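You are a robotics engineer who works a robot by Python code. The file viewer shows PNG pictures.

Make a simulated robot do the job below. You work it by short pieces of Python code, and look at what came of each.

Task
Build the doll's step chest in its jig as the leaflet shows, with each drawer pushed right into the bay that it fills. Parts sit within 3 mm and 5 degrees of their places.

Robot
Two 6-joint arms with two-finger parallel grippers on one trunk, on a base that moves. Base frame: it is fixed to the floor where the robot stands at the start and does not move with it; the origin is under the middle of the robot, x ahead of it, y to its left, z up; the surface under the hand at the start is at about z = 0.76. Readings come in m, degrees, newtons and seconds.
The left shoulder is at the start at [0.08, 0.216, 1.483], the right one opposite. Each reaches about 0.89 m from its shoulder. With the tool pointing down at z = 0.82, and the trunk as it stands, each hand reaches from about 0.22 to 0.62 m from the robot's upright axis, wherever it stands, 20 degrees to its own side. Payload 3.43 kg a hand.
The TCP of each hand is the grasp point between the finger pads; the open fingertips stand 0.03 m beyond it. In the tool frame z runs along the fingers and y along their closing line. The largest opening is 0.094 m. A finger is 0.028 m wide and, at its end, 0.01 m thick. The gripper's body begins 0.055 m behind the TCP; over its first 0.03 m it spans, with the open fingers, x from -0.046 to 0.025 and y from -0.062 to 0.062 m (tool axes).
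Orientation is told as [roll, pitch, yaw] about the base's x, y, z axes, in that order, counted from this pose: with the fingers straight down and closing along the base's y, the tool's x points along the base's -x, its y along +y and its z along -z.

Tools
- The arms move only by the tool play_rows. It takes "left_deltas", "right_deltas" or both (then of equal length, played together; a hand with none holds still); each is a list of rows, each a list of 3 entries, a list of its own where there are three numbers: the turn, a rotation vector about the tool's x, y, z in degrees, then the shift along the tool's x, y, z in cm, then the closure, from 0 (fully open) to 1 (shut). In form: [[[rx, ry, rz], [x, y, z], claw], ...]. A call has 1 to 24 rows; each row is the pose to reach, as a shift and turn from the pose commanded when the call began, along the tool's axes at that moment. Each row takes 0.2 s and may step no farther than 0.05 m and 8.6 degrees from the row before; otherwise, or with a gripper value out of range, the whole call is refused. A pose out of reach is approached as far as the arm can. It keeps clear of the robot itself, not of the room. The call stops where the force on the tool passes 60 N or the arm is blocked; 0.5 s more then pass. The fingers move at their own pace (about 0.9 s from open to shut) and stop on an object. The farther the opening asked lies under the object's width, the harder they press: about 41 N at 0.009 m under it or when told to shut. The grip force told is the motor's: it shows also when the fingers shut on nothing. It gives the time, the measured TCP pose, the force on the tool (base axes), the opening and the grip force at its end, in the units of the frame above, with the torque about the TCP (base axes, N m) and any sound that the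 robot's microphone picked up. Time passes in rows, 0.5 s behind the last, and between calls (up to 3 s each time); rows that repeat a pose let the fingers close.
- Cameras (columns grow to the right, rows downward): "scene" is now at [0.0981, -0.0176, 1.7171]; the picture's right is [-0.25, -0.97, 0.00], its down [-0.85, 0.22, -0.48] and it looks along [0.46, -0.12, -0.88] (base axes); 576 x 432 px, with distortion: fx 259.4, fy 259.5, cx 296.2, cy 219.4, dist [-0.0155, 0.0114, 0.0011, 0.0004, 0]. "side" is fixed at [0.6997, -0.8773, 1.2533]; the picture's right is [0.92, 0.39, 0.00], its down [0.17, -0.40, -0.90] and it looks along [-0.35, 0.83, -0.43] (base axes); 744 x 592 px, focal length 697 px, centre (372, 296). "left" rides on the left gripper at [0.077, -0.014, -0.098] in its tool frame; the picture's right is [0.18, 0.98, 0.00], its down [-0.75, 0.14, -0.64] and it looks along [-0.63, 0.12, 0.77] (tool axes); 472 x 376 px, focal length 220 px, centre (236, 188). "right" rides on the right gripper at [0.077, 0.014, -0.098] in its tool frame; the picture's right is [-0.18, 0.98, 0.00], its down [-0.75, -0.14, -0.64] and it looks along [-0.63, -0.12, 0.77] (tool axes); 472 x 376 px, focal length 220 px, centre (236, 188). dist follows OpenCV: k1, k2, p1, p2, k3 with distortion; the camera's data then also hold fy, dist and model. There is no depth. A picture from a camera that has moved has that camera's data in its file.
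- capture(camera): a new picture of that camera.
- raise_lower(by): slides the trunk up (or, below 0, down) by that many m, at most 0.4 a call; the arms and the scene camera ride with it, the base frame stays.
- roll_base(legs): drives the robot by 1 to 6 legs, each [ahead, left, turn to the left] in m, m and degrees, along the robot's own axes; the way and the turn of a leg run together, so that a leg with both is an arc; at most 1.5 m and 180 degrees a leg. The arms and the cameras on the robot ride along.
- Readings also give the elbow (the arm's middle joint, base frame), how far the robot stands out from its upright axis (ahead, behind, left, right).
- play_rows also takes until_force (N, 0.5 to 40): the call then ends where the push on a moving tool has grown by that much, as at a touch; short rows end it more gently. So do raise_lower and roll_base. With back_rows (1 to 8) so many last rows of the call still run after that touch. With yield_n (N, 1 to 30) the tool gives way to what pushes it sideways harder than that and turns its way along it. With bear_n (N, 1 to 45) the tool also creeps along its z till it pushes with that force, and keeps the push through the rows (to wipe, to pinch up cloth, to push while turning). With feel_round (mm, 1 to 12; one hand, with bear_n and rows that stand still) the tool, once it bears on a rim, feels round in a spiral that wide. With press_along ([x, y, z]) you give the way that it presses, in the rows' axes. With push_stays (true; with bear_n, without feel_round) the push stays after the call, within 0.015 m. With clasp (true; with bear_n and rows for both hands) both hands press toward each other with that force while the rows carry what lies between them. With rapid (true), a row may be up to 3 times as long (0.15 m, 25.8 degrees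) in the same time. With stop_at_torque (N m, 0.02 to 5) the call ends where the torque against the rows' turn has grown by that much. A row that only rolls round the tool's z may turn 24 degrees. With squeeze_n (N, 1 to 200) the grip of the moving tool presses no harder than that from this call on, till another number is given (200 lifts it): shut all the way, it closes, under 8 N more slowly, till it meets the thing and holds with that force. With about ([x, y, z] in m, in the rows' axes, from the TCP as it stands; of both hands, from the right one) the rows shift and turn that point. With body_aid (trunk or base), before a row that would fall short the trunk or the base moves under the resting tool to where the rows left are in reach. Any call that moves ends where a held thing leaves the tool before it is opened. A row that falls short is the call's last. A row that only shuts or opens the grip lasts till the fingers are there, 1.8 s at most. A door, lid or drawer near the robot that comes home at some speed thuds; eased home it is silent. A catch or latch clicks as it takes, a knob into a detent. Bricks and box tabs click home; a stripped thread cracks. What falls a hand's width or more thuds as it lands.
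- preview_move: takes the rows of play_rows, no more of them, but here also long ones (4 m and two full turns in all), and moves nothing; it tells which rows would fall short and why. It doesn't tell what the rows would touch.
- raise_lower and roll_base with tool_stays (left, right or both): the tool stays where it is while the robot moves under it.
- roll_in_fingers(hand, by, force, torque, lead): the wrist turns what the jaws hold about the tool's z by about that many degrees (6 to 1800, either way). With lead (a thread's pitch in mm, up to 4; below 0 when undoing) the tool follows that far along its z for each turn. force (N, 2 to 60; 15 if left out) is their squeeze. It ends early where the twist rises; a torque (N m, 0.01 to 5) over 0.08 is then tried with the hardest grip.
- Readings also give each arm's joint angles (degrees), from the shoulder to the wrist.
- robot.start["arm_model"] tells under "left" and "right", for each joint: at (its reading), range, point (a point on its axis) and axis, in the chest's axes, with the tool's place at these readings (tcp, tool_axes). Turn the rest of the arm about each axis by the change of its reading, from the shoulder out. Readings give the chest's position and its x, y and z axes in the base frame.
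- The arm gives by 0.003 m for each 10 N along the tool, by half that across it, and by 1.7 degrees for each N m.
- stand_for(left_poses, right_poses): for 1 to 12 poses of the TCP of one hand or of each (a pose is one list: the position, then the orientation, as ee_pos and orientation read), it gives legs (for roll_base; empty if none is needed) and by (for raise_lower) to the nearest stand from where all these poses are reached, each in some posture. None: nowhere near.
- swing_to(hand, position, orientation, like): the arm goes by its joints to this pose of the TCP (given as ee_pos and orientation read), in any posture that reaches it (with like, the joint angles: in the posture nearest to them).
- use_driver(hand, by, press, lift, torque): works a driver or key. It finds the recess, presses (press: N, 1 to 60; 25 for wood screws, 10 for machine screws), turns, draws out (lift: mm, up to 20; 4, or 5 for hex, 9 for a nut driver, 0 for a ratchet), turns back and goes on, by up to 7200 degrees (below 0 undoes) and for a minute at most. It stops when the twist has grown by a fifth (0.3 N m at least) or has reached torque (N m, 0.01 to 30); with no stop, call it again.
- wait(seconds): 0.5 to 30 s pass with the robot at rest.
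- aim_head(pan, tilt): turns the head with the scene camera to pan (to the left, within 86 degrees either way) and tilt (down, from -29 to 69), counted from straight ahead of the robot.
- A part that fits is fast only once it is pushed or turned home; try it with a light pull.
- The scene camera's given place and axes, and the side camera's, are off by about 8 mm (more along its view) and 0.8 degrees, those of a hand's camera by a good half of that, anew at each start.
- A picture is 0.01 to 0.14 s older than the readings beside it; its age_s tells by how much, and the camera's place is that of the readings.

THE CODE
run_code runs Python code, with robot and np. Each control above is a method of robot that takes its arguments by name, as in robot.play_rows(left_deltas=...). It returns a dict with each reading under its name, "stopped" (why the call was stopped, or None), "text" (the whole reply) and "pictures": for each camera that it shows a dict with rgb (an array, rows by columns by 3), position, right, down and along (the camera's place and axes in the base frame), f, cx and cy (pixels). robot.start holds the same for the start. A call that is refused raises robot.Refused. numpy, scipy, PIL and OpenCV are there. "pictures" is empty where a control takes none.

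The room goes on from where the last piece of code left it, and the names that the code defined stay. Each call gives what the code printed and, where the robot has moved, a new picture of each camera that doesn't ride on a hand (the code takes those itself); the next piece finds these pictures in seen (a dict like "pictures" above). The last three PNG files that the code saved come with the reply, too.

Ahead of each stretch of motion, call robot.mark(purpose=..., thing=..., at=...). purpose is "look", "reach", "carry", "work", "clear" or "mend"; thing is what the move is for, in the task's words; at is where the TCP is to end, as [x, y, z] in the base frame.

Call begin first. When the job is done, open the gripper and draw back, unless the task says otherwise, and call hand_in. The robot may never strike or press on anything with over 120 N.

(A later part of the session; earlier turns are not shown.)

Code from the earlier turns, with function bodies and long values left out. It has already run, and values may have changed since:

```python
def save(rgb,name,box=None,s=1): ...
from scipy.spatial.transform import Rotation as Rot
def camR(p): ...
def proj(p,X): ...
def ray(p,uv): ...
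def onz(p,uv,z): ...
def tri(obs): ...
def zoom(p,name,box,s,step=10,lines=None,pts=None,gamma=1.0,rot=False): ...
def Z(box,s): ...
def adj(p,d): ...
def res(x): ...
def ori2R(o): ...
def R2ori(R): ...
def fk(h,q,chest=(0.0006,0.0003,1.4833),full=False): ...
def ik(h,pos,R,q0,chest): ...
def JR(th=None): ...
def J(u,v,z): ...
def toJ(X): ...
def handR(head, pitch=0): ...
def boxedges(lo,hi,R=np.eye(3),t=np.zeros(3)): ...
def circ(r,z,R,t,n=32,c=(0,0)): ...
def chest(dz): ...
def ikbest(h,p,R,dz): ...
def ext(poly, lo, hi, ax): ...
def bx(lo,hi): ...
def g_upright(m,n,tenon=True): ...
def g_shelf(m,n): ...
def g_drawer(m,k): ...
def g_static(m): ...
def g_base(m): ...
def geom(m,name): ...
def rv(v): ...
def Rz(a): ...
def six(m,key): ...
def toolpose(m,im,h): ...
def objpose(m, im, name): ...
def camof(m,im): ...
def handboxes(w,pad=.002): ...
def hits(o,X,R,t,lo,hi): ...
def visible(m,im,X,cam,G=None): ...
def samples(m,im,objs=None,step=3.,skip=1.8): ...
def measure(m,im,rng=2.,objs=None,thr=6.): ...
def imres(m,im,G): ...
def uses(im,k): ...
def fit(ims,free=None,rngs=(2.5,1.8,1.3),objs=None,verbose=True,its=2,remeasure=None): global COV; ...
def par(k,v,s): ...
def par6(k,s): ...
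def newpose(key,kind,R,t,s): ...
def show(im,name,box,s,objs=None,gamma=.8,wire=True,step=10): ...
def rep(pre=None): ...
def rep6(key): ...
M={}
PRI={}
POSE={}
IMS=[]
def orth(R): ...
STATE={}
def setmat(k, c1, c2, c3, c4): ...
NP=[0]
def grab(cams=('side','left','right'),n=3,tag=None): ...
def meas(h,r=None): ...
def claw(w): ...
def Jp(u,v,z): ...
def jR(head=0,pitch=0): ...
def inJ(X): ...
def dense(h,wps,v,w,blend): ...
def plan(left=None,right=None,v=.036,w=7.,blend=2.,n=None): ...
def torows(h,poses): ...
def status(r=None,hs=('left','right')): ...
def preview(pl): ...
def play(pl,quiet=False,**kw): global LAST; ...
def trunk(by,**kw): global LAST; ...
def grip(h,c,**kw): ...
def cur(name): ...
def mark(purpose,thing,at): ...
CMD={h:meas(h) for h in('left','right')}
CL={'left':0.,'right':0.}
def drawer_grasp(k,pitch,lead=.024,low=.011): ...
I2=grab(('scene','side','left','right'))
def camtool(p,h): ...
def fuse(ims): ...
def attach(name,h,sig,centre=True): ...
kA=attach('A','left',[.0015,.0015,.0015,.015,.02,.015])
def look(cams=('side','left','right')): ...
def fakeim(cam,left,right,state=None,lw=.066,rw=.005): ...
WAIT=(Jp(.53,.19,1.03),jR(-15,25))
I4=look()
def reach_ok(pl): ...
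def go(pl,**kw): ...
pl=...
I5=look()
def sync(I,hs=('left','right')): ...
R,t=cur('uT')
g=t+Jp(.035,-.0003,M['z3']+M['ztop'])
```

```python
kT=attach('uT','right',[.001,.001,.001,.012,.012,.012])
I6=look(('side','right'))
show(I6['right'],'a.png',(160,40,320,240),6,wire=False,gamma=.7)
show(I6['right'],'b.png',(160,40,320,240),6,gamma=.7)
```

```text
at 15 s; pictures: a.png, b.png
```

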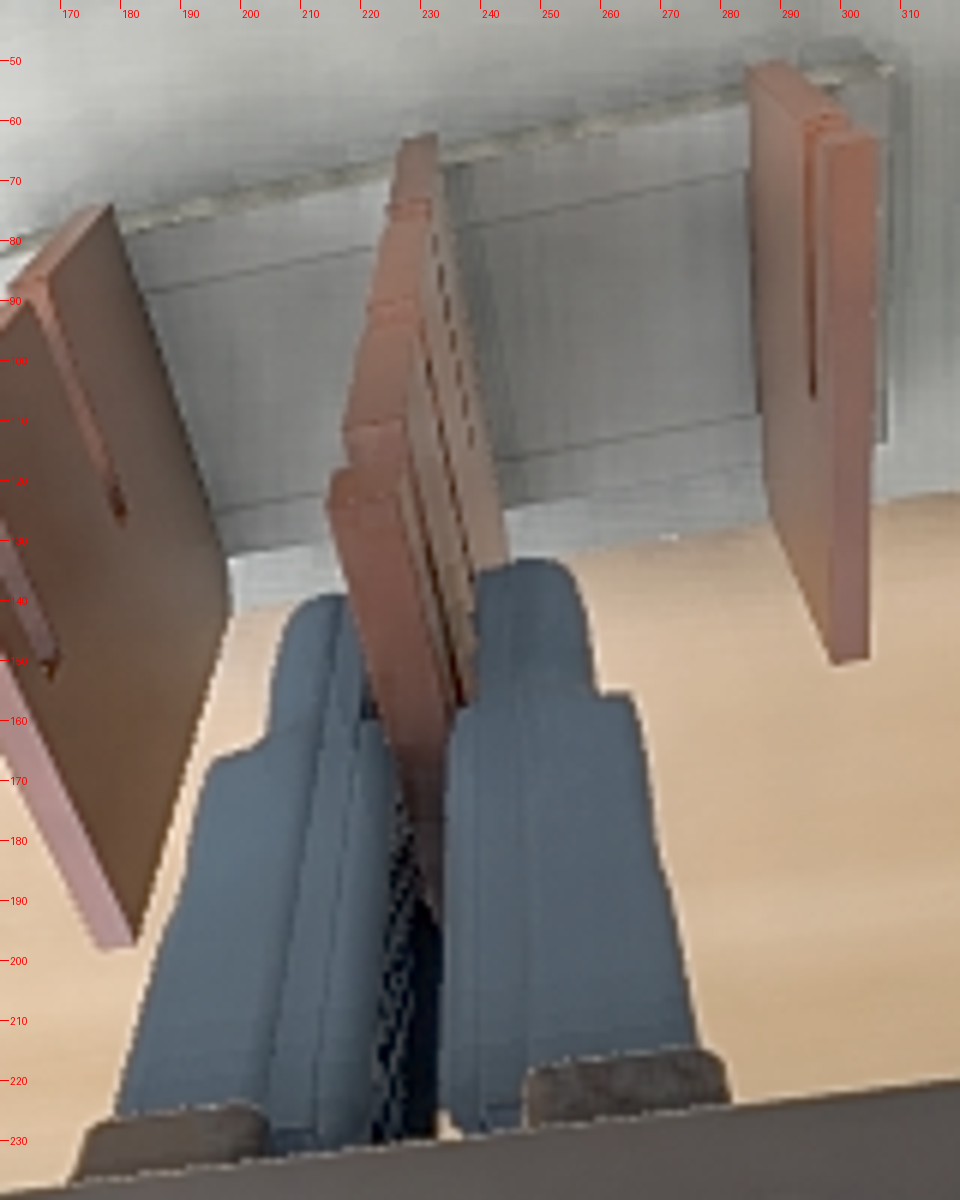

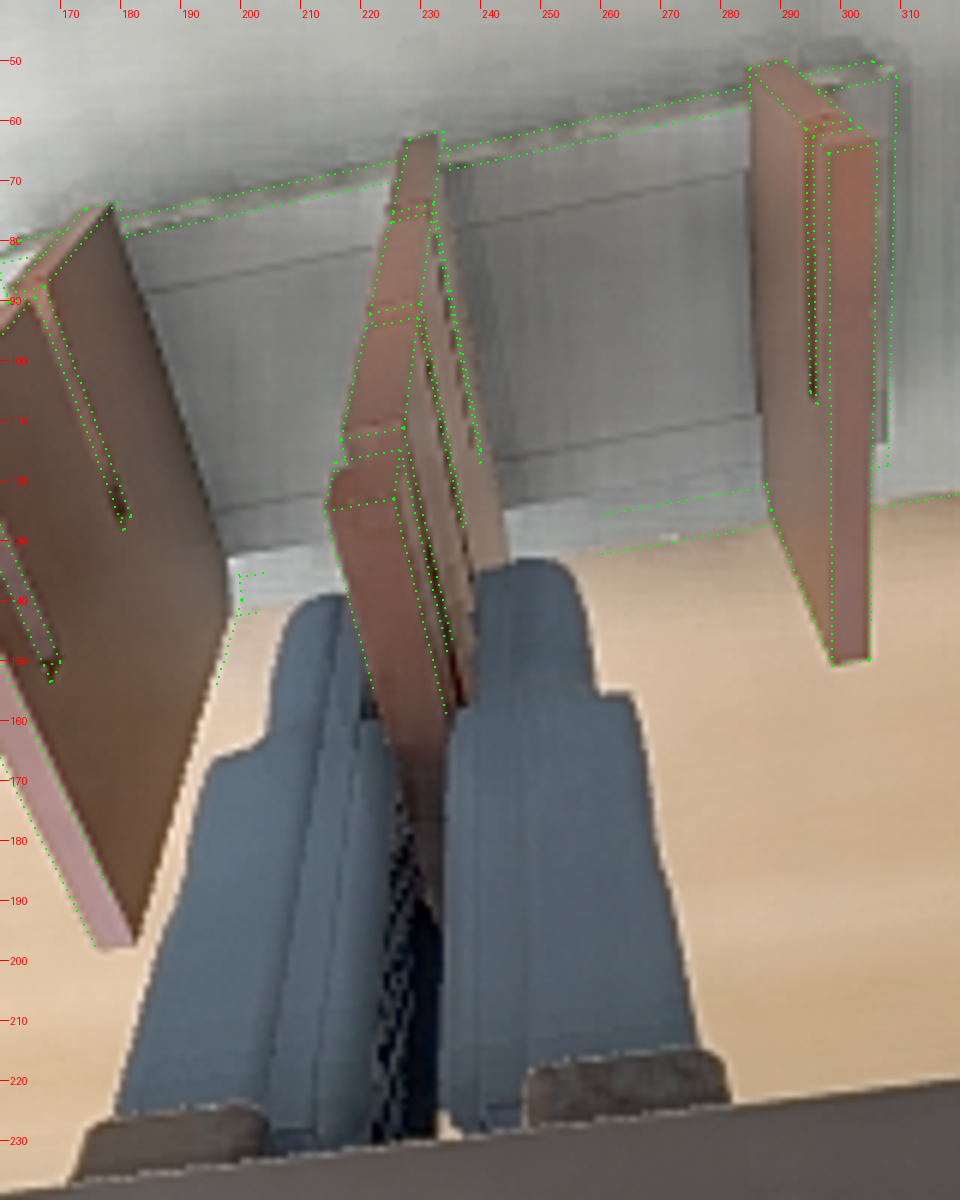

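```python
im=I6['right']; cam=camof(M,im); Rt,tt=toolpose(M,im,'right')
def intool(im,uv,ax,val):
    cam=camof(M,im); Rt,tt=toolpose(M,im,im['cam']); o,d=ray(cam,uv); o=(o-tt)@Rt; d=d@Rt; return (o+d*(val-o[ax])/d[ax])*1000
for nm,uv in dict(ribR=(237,158),ribRin=(234,175),tipR=(248,133),padR=(239,145),stepR=(262,155.5),ribL=(222,160),ribLin=(224.5,168),tipL=(214,139),padL=(220,150),outR=(266,160),outR2=(277,214),outL=(194,168),tipoutR=(257.5,145),tipoutL=(206,152)).items(): print(nm,intool(im,uv,0,.014))
zoom(I2['right']['p'],'a.png',(290,110,400,230),9,gamma=.6)
zoom(I5['right']['p'],'b.png',(160,120,310,240),8,gamma=.6)
```

```text
ribR [14.      3.3156  0.556 ]
ribRin [ 14.       1.9513 -14.479 ]
tipR [14.     10.1379 28.0151]
padR [14.      4.3988 14.4744]
stepR [14.     16.6412 -0.8435]
ribL [14.     -4.9612  0.9165]
ribLin [14.     -3.147  -7.1854]
tipL [ 14.     -11.8654  27.731 ]
padL [14.     -6.8537 12.2339]
outR [14.     18.2824 -5.6657]
outR2 [ 14.      18.87   -43.1964]
outL [ 14.     -20.2069  -2.7312]
tipoutR [14.     15.0348 10.9492]
tipoutL [ 14.     -15.3511  12.5745]
at 15 s; pictures: a.png, b.png
```

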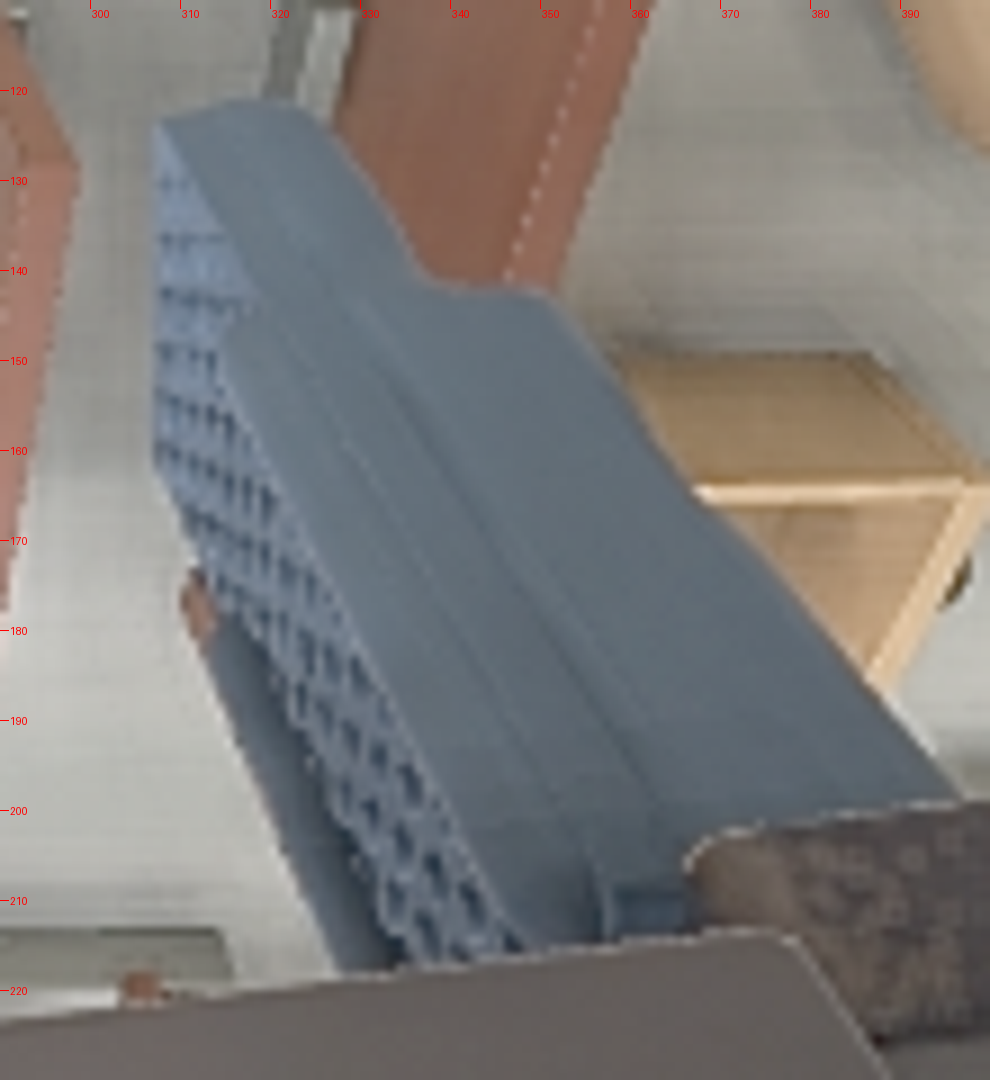

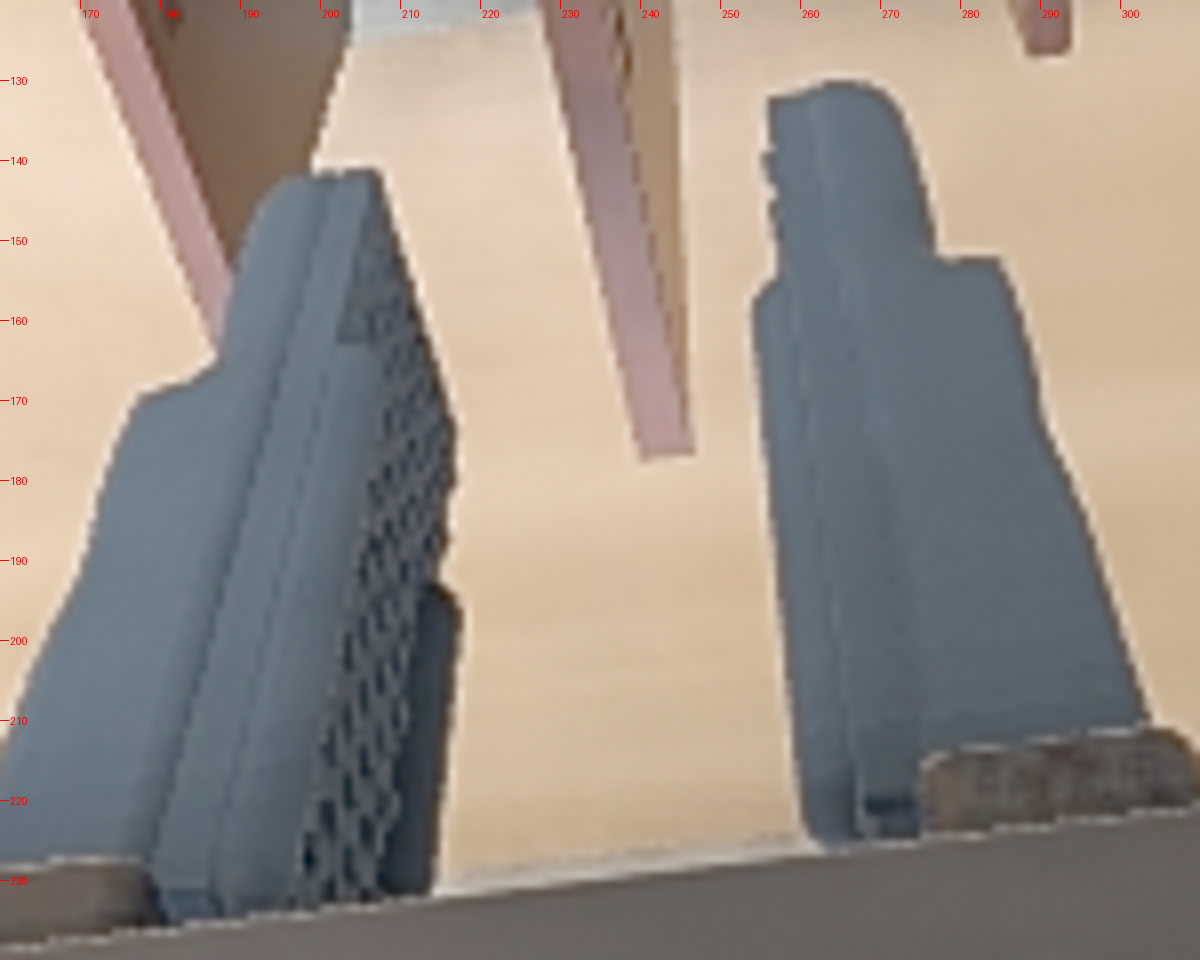

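```python
IMS.remove(I6['side']); IMS.remove(I6['right'])
STATE['uT']='uT0'
g2=CMD['right'][0]+[0,0,.006]
mark('mend','tall upright',g2)
grip('right',claw(.016),quiet=True)
play({'right':[(g2,CMD['right'][1],claw(.016))]},quiet=True)
r=grip('right',1.0)
kT=attach('uT','right',[.001,.001,.001,.012,.012,.012])
I6=look(('side','right'))
show(I6['right'],'a.png',(160,40,320,240),6,wire=False,gamma=.7)
```

```text
right uvz [ 679.  -305.5  938.6] err [ 0.3 -1.4 -0.9] [ 0.2  -0.3   0.19] F [0.7 0.5 0.8] M [-0.02 -0.03  0.01] w 0.0052 grip 41.3 q [20, 38, 0, 58, 0, -96, -11]
t 16.6 stopped None chest z 1.4081 ["right joints allow a turn about the tool's z of: [180.0, -160.0]"]
at 17 s; pictures: scene, side, a.png
```

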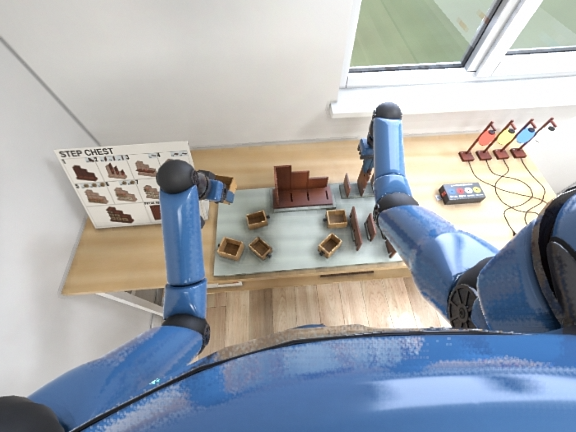

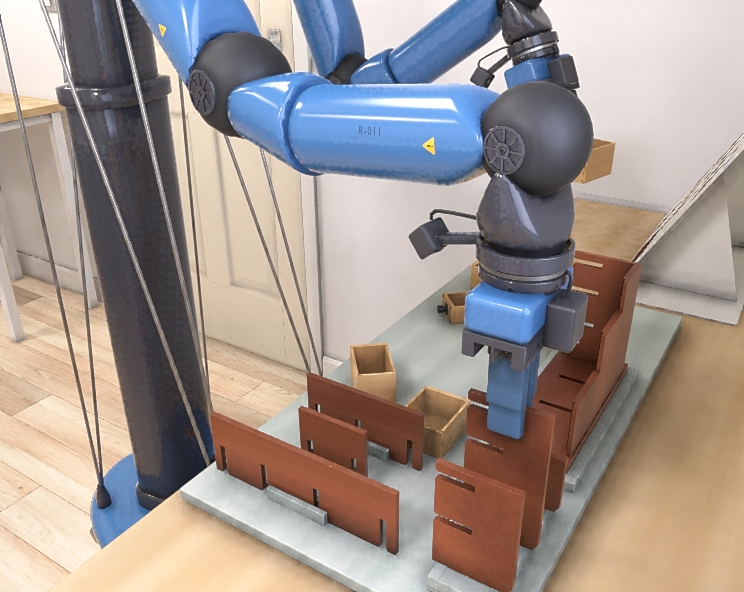

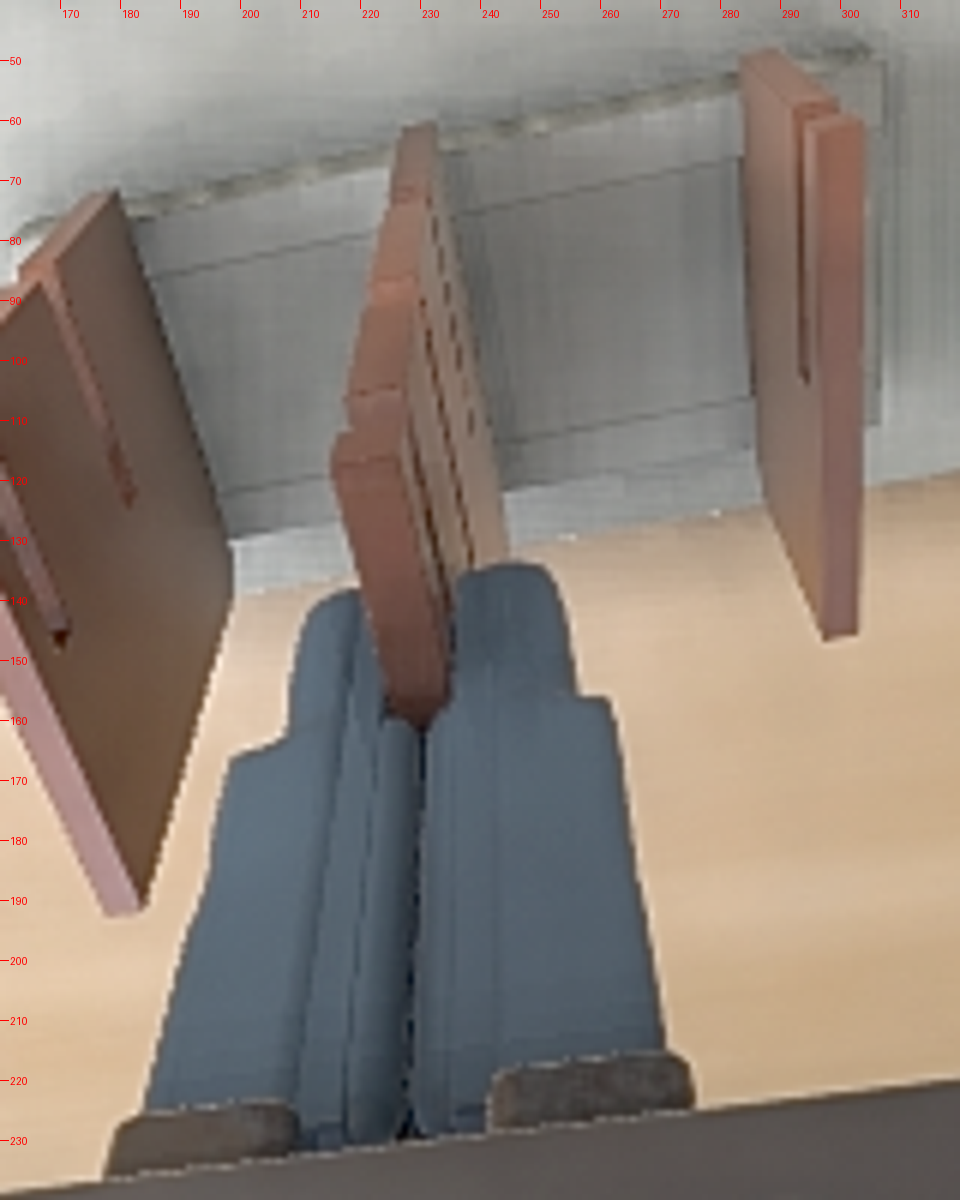

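```python
def centre_panel(key,ax=1):
    # a panel between flat pads lies in the tool's x-z plane: shift the nominal pose there
    kind,Rn,tn=POSE[key]; n=Rn[:,ax]; tgt=np.array([0,np.sign(n[1]),0]); c=np.cross(n,tgt)
    Rn=rv(c)@Rn; tn=tn.copy(); tn[1]=0
    newpose(key,kind,Rn,tn,[.001,.0002,.001,.002,.01,.002])
centre_panel(kT); print(POSE[kT])
g=CMD['right'][0]; stage=Jp(.651,M['v1'],.963)
pl=plan(right=[(g+[0,0,.083],jR()),(Jp(.66,-.235,1.018),None),(Jp(.651,-.12,.975),None),(stage,None)],v=.034)
mark('carry','tall upright',Jp(.659,M['v1'],.947))
go(pl)
I7=look()
fit(IMS,rngs=(3,2,1.5),remeasure=IMS[-5:]); rep()
for k in ['camleft','camright',kT]: rep6(k)
show(I7['right'],'a.png',(150,20,350,170),7,gamma=.7)
show(I7['side'],'b.png',(510,230,660,430),6,gamma=.7)
show(I7['left'],'c.png',(20,50,200,190),7,gamma=.7)
```

```text
('right', array([[-1.    ,  0.    , -0.0044],
       [ 0.    ,  1.    , -0.    ],
       [ 0.0044, -0.    , -1.    ]]), array([0.035 , 0.    , 0.1489]))
right uvz [652.4 -32.4 962.9] err [ 1.4 -0.6 -0.1] [ 0.2  -0.2   0.19] F [0.6 0.6 0.5] M [-0.    0.02 -0.02] w 0.0051 grip 41.6 q [-8, 36, 0, 66, 0, -102, 17]
t 19.7 stopped None chest z 1.4081 ["right joints allow a turn about the tool's z of: [150.0, -190.0]"]
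p7side 1842 0.26; p7right 908 0.3; p8side 2211 0.26; p8left 974 0.25; p8right 1191 0.28; 
th -169.60(0.69); zm 775.62(0.53); mu0 379.06(0.32); mu1 728.58(0.29); mv0 -403.74(0.45); mv1 255.90(0.50); ju0 607.10(0.27); ju1 714.27(0.29); jv0 -199.30(0.41); jv1 52.53(0.43); zj 787.07(0.53); ru0 648.87(0.28); ru1 712.55(0.29); rv0 -378.86(0.46); rv1 -228.48(0.42); zr 791.63(0.54); zb 797.80(0.52); bu0 618.75(0.27); bu1 706.49(0.29); bv0 -187.47(0.42); bv1 40.50(0.45); v1 -31.36(0.41); v2 -95.39(0.41); v3 -169.39(0.41); vL 22.66(0.41); oa 638.78(0.29); ob 678.89(0.30); ow 6.07(0.05); uf 623.87(0.27); D 72.18(0.07); t 5.73(0.03); ws 5.22(0.06); sd 34.50(0.06); z1 49.88(0.08); z2 93.92(0.09); z3 130.09(0.11); ztop 12.26(0.05); ktop 11.18(0.08); kl 2.52(0.38); kr 4.92(0.07); ku0 693.73(0.28); ku1 700.65(0.28); ta 14.29(0.74); tb 54.59(0.75); td 9.43(0.37); Ds 69.06(0.10); wss 6.75(0.05); sds 34.20(0.09); oh 12.90(0.03); w1 46.58(0.06); w2 56.63(0.07); w3 66.52(0.09); h1 44.31(0.07); h2 36.30(0.07); h3 28.29(0.14); dL 69.03(0.07); dtw 2.86(0.02); dtf 5.07(0.04); kug 696.85(0.29); gw 6.32(0.07)
camleft [ 0.35  1.63  0.12 -0.02  0.38 -0.26] sd [0.37 0.21 0.54 0.03 0.03 0.04] 
camright [-1.34  2.32 -1.98  0.53  0.47  0.27] sd [0.37 0.23 0.55 0.03 0.03 0.04] 
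uTh7 [ 1.01 -0.06 -0.04  0.01 -0.08 -0.02] sd [0.38 0.18 0.54 0.06 0.07 0.1 ] ('at', array([ 36.01,  -0.06, 148.85]))
at 20 s; pictures: scene, side, a.png, b.png, c.png
```

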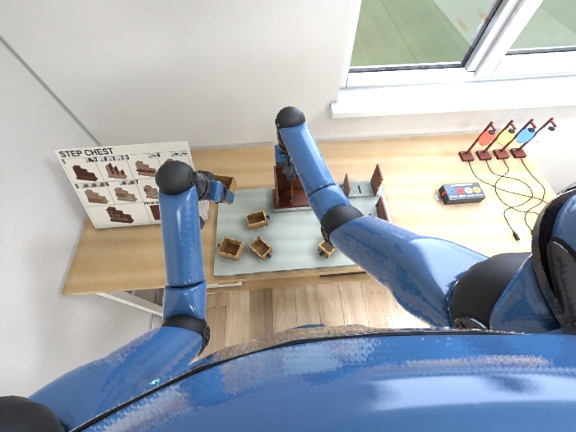

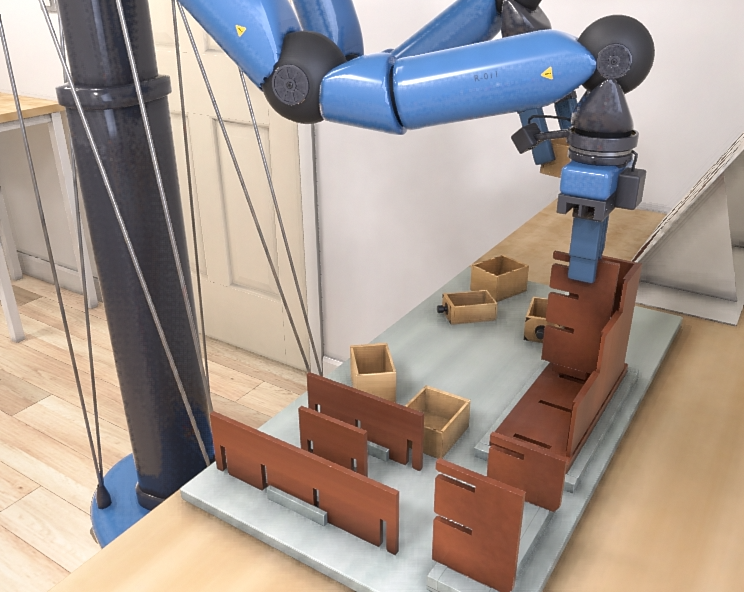

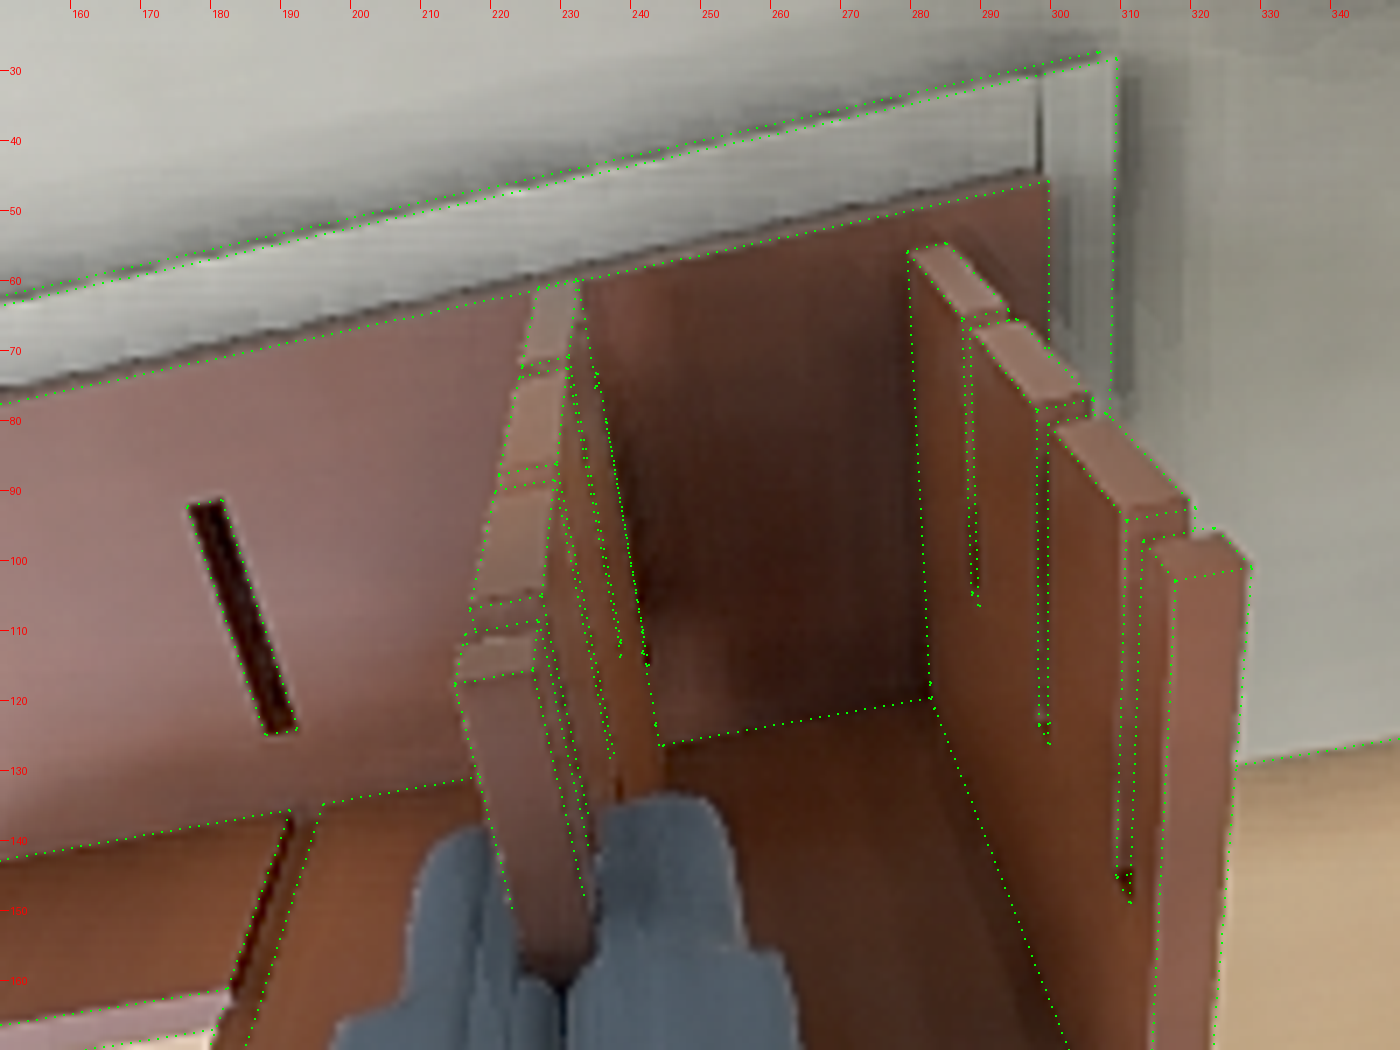

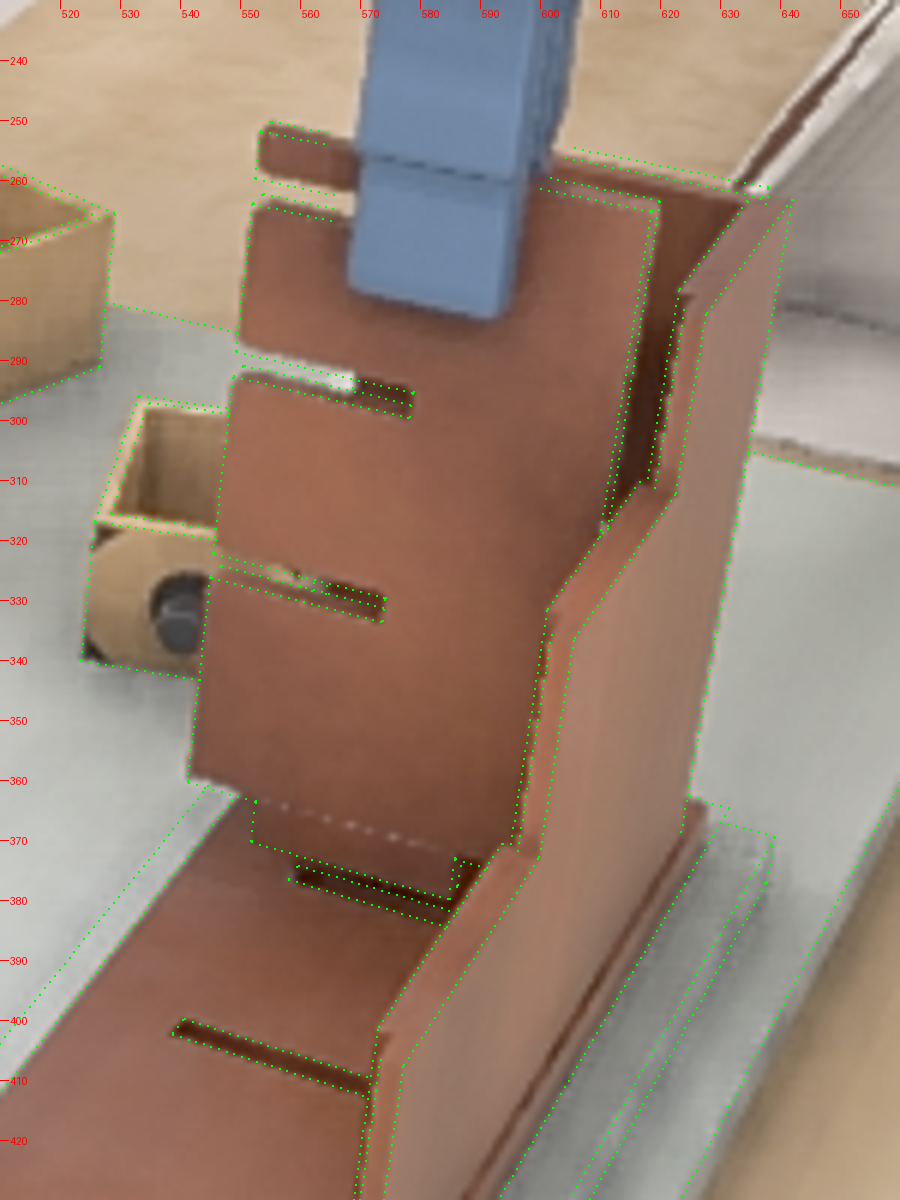

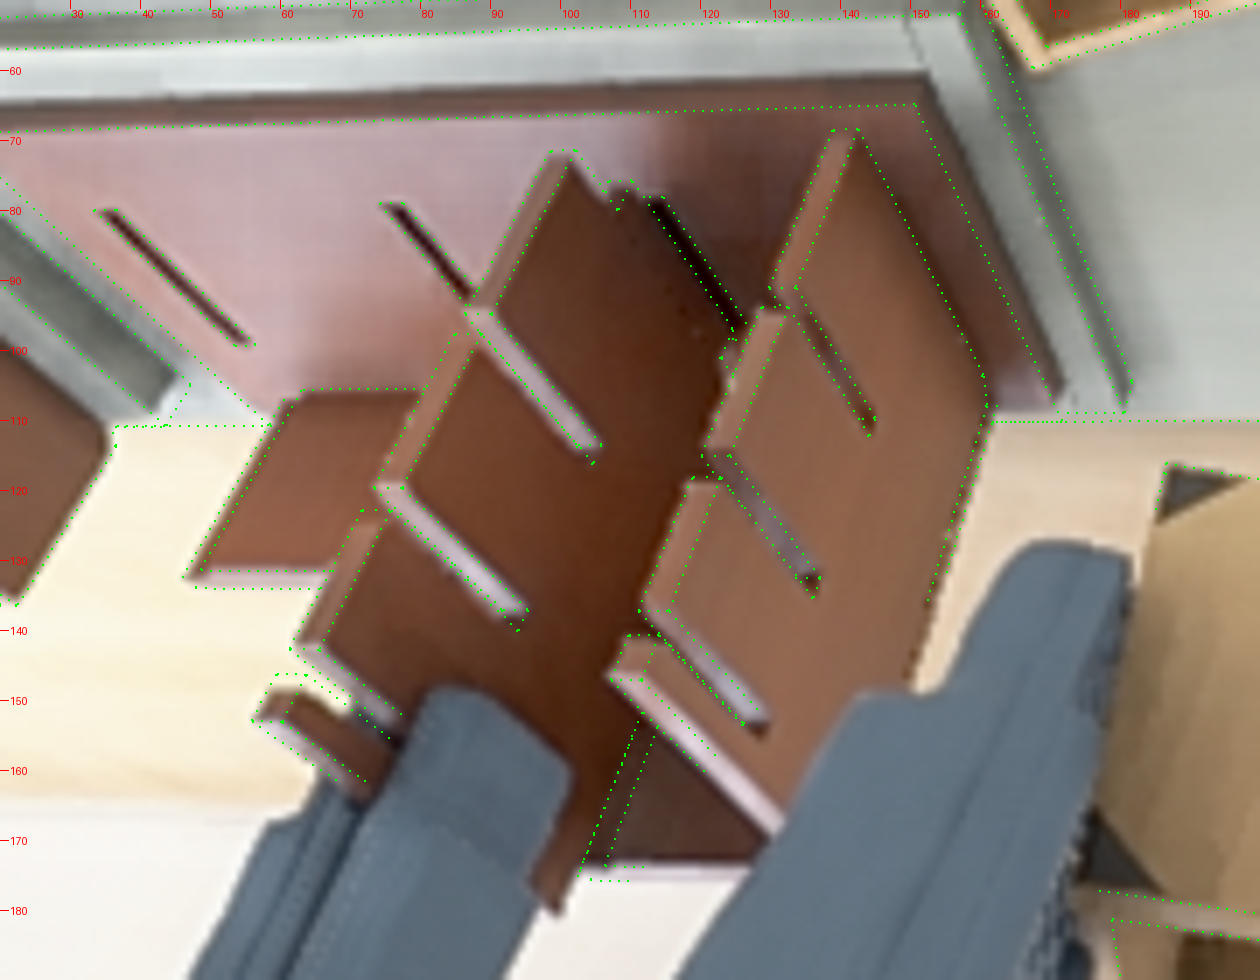

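```python
def heldJ(name,h):
    R,t=cur(name); p,Rt=CMD[h]; Rj=Rz(M['th']); return Rj.T@Rt@R, inJ(p+Rt@t)
def toolfor(name,tJ,RJ=np.eye(3)):
    R,t=cur(name); Rj=Rz(M['th']); Rt=Rj@RJ@R.T; return Rj@np.array(tJ)-Rt@t,Rt
def where(name,h):
    R,t=heldJ(name,h); print(name,'at',np.round(t*1000,2),'rot',np.round(np.degrees(Rot.from_matrix(R).as_rotvec()),2))
sync(I7); where('uT','right'); print('target',M['uf'],M['v1'],M['zb'],'rack',cur('uT') if 0 else '')
zoom(I7['side']['p'],'a.png',(535,345,605,395),18,gamma=.6)
a=toolfor('uT',[M['uf']-.005,M['v1'],M['zb']+.0135]); b=toolfor('uT',[M['uf']-.0002,M['v1'],M['zb']+.0125])
r=go({'right':[(*a,1.),(*b,1.)]},until_force=5)
```

```text
left sync [-0.12  0.16 -0.53] [-0.6  -0.36  0.11]
right sync [ 0.42 -0.15 -1.01] [ 0.25 -0.21  0.17]
uT at [615.97 -31.15 813.  ] rot [ 0.24 -0.04  0.21]
target 0.6238658731852303 -0.03136048471969424 0.7978015991627384 rack 
right uvz [658.4 -30.8 959.4] err [-0.8  0.5  0.1] [-0.21  0.38 -0.17] F [-1.8 -0.  -0.3] M [0.03 0.15 0.03] w 0.0051 grip 40.9 q [-8, 38, 0, 63, 0, -101, 17]
t 20.4 stopped None chest z 1.4081 ["right joints allow a turn about the tool's z of: [150.0, -190.0]"]
at 20 s; pictures: scene, side, a.png
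```

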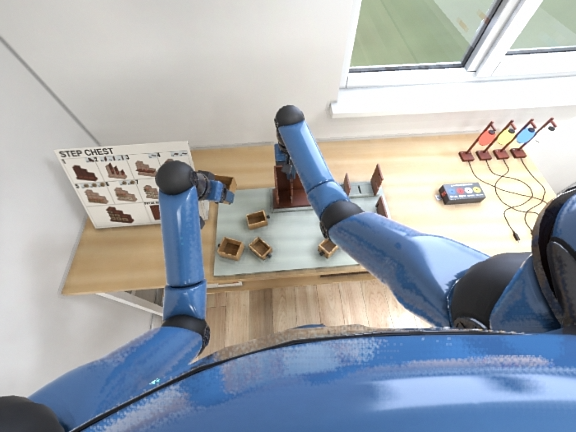

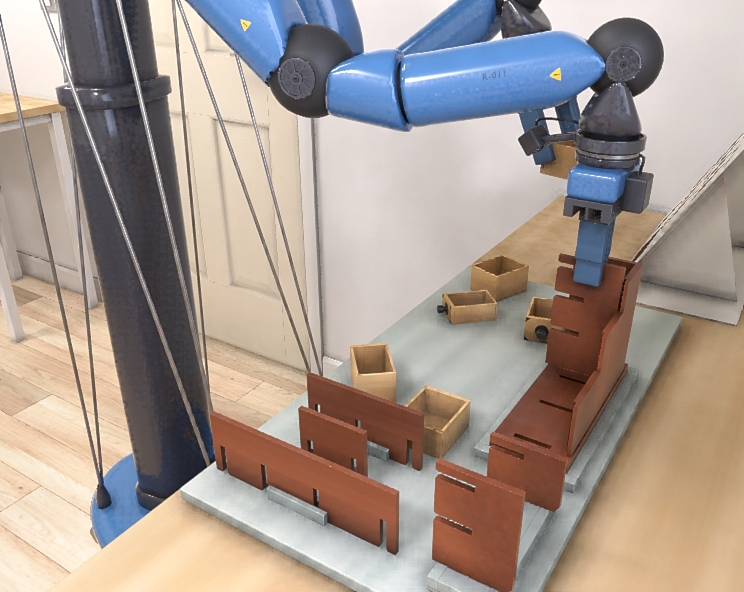

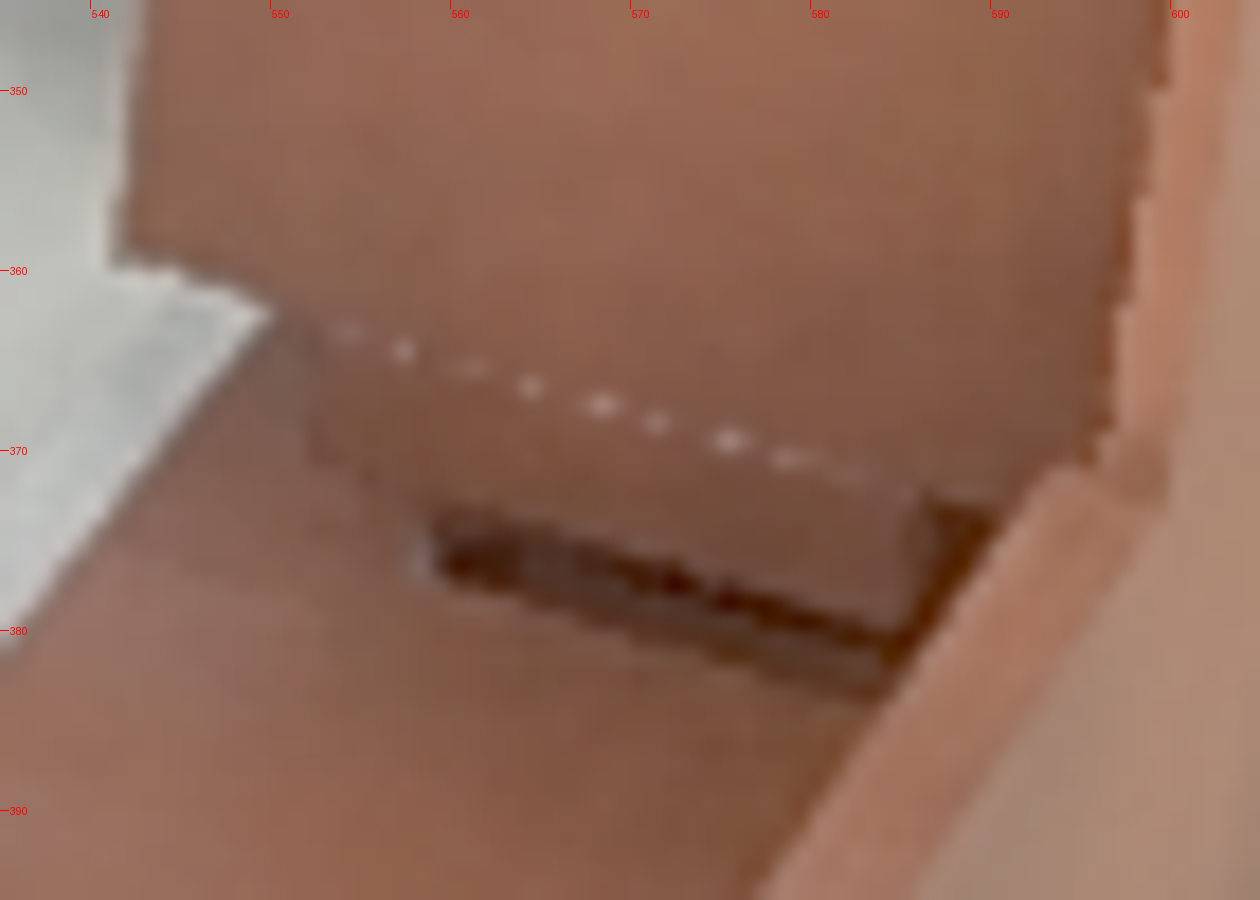

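```python
def reheld(name,sig=[.0005,.0002,.0005,.002,.008,.002]):
    key=STATE[name]; R,t=cur(name); k2=name+'h%d'%NP[0]; newpose(k2,POSE[key][0],R,t,sig); STATE[name]=k2; return k2
def quick(I,keys=(),rngs=(3,2,1.4)):
    pk=next(iter(I.values()))['pk']
    fit(list(I.values()),free=lambda k:'.' in k and (k.split('.')[0] in keys or k.startswith(pk+'l') or k.startswith(pk+'r') or k.startswith(pk+'s')),rngs=rngs)
def actual(I,name):
    im=next(iter(I.values())); R,t=objpose(M,im,name); Rj=Rz(M['th']); R=Rj.T@R; t=inJ(t)
    print(name,'is at',np.round(t*1000,2),'rot',np.round(np.degrees(Rot.from_matrix(R).as_rotvec()),2)); return R,t
k2=reheld('uT'); I8=look(); quick(I8,[k2]); rep6(k2); actual(I8,'uT'); where('uT','right')
show(I8['side'],'a.png',(530,240,650,400),8,gamma=.7,wire=False)
show(I8['right'],'b.png',(170,40,300,170),9,gamma=.6,wire=False)
```

```text
p9side 2189 0.29; p9left 962 0.25; p9right 1150 0.32; 
uTh9 [-0.07 -0.14 -0.53 -0.    0.02  0.  ] sd [0.15 0.12 0.12 0.06 0.08 0.11] ('at', array([ 35.94,  -0.21, 148.33]))
uT is at [621.4  -31.93 810.78] rot [-0.33  0.39 -0.25]
uT at [623.73 -31.5  810.83] rot [ 0.    0.02 -0.  ]
at 20 s; pictures: a.png, b.png
```

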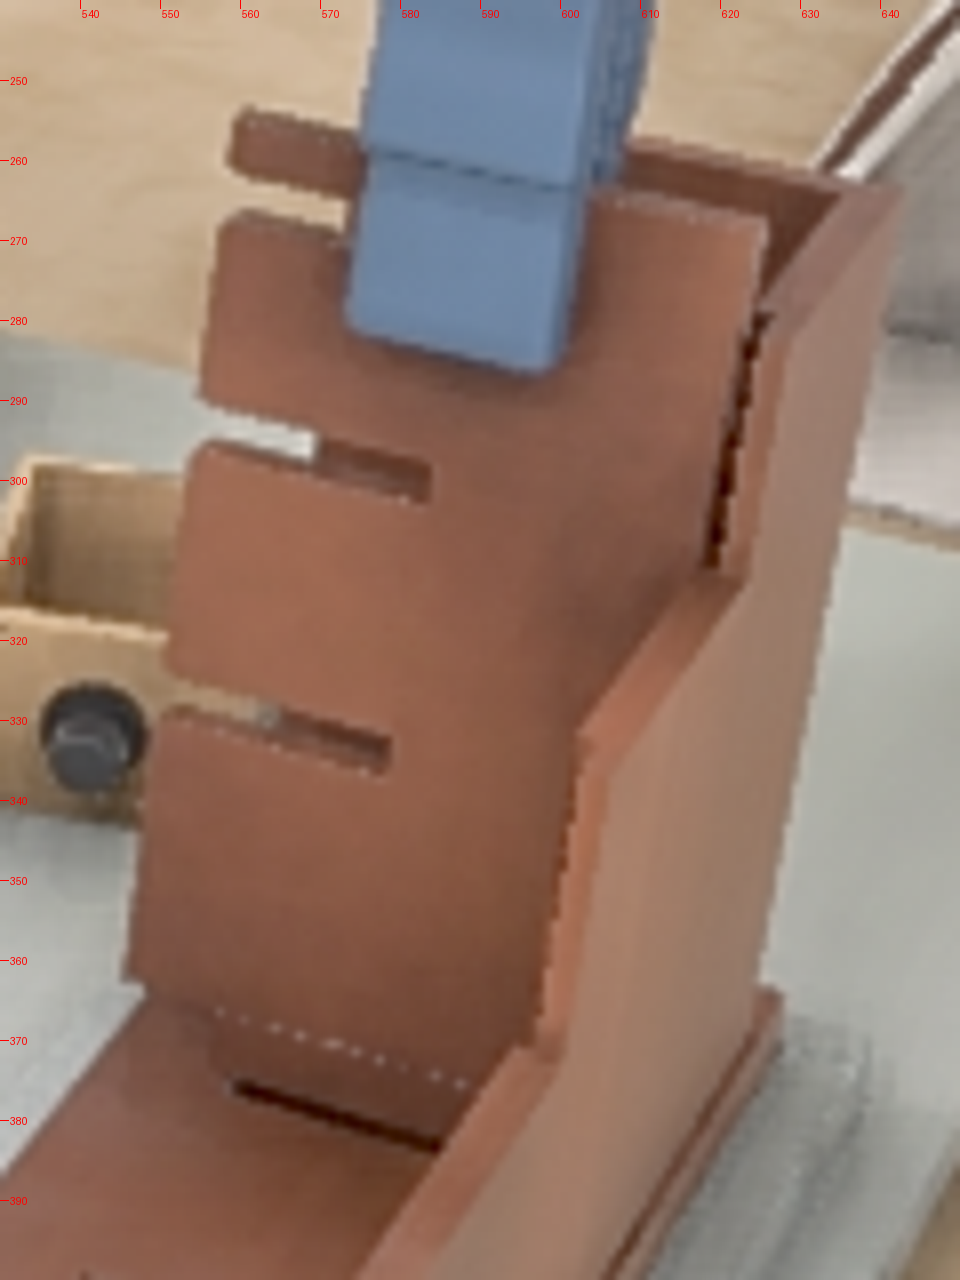

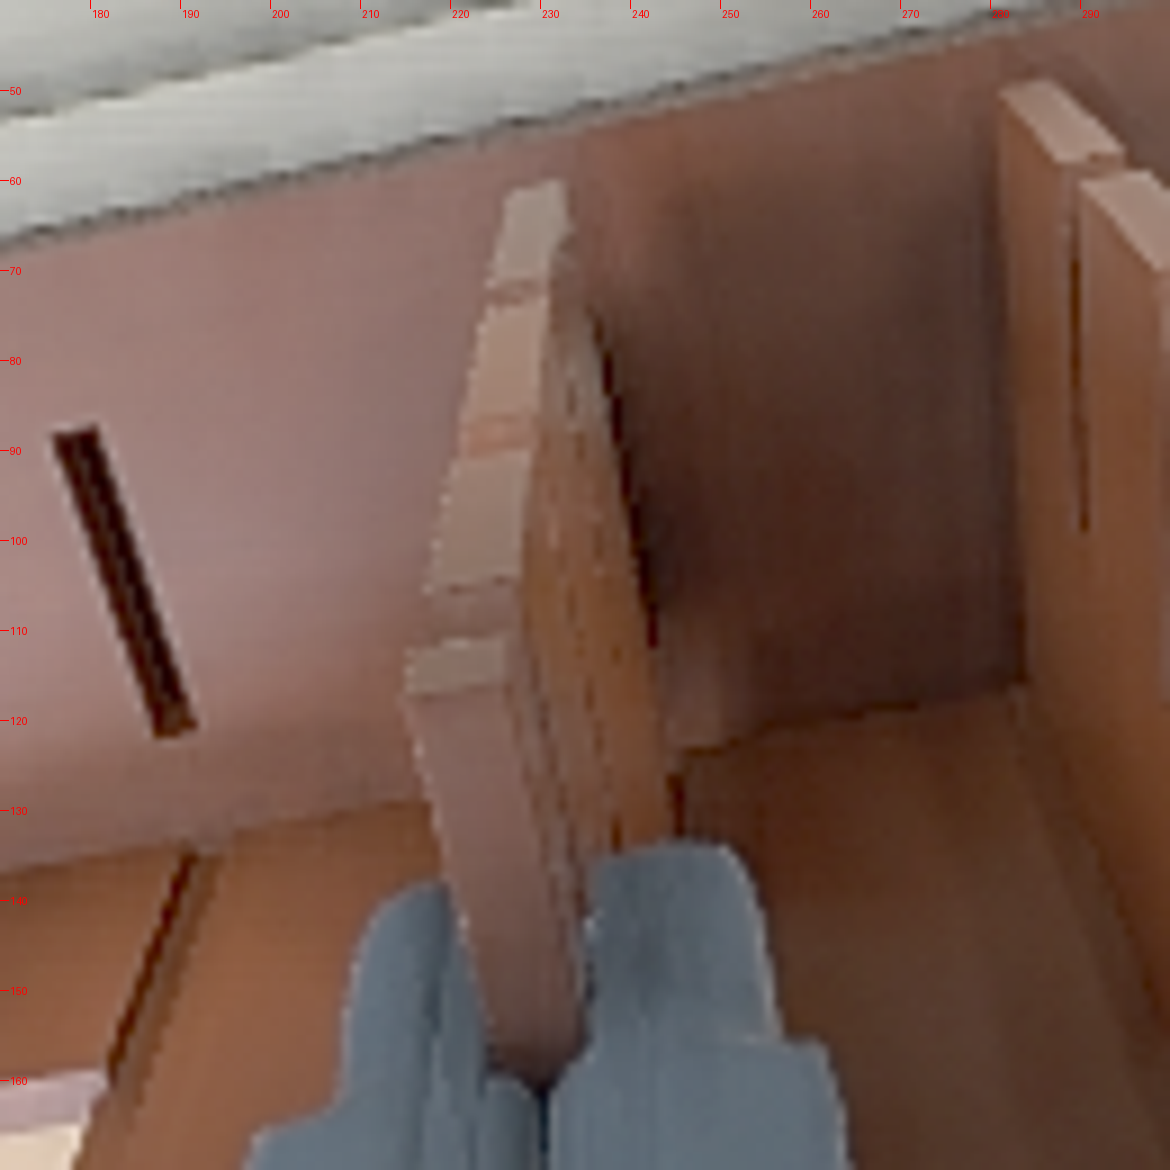

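```python
def nudge(h,d=(0,0,0),r=(0,0,0),base=None):
    p,R=base or CMD[h]; Rj=Rz(M['th']); return (p+Rj@np.array(d)/1000,rv(Rj@np.radians(r))@R)
mark('work','tall upright',Jp(.659,M['v1'],.947))
a=nudge('right',(0,.3,0),(.25,-.1,.17)); b=nudge('right',(0,.7,-.5),(.25,-.1,.17))
play({'right':[(*a,1.),(*b,1.)]},until_force=5)
k2=reheld('uT'); I9=look(); quick(I9,[k2]); rep6(k2); actual(I9,'uT'); where('uT','right')
```

```text
right uvz [658.7 -30.6 959.2] err [-0.5  0.1  0.4] [ 0.04 -0.12 -0.53] F [ 0.5 -0.3 -1.6] M [-0.02  0.02 -0.02] w 0.0051 grip 41.3 q [-7, 37, 0, 64, 0, -100, 17]
t 21.0 stopped None chest z 1.4081 ["right joints allow a turn about the tool's z of: [150.0, -190.0]"]
p10side 2201 0.25; p10left 964 0.25; p10right 1116 0.27; 
uTh10 [ 0.3  -0.06  0.33  0.03  0.04  0.01] sd [0.16 0.12 0.12 0.06 0.08 0.11] ('at', array([ 36.24,  -0.26, 148.65]))
uT is at [623.11 -30.49 810.48] rot [ 0.17 -0.07 -0.37]
uT at [623.69 -30.32 809.94] rot [ 0.22 -0.05  0.15]
at 21 s; pictures: scene, side
```

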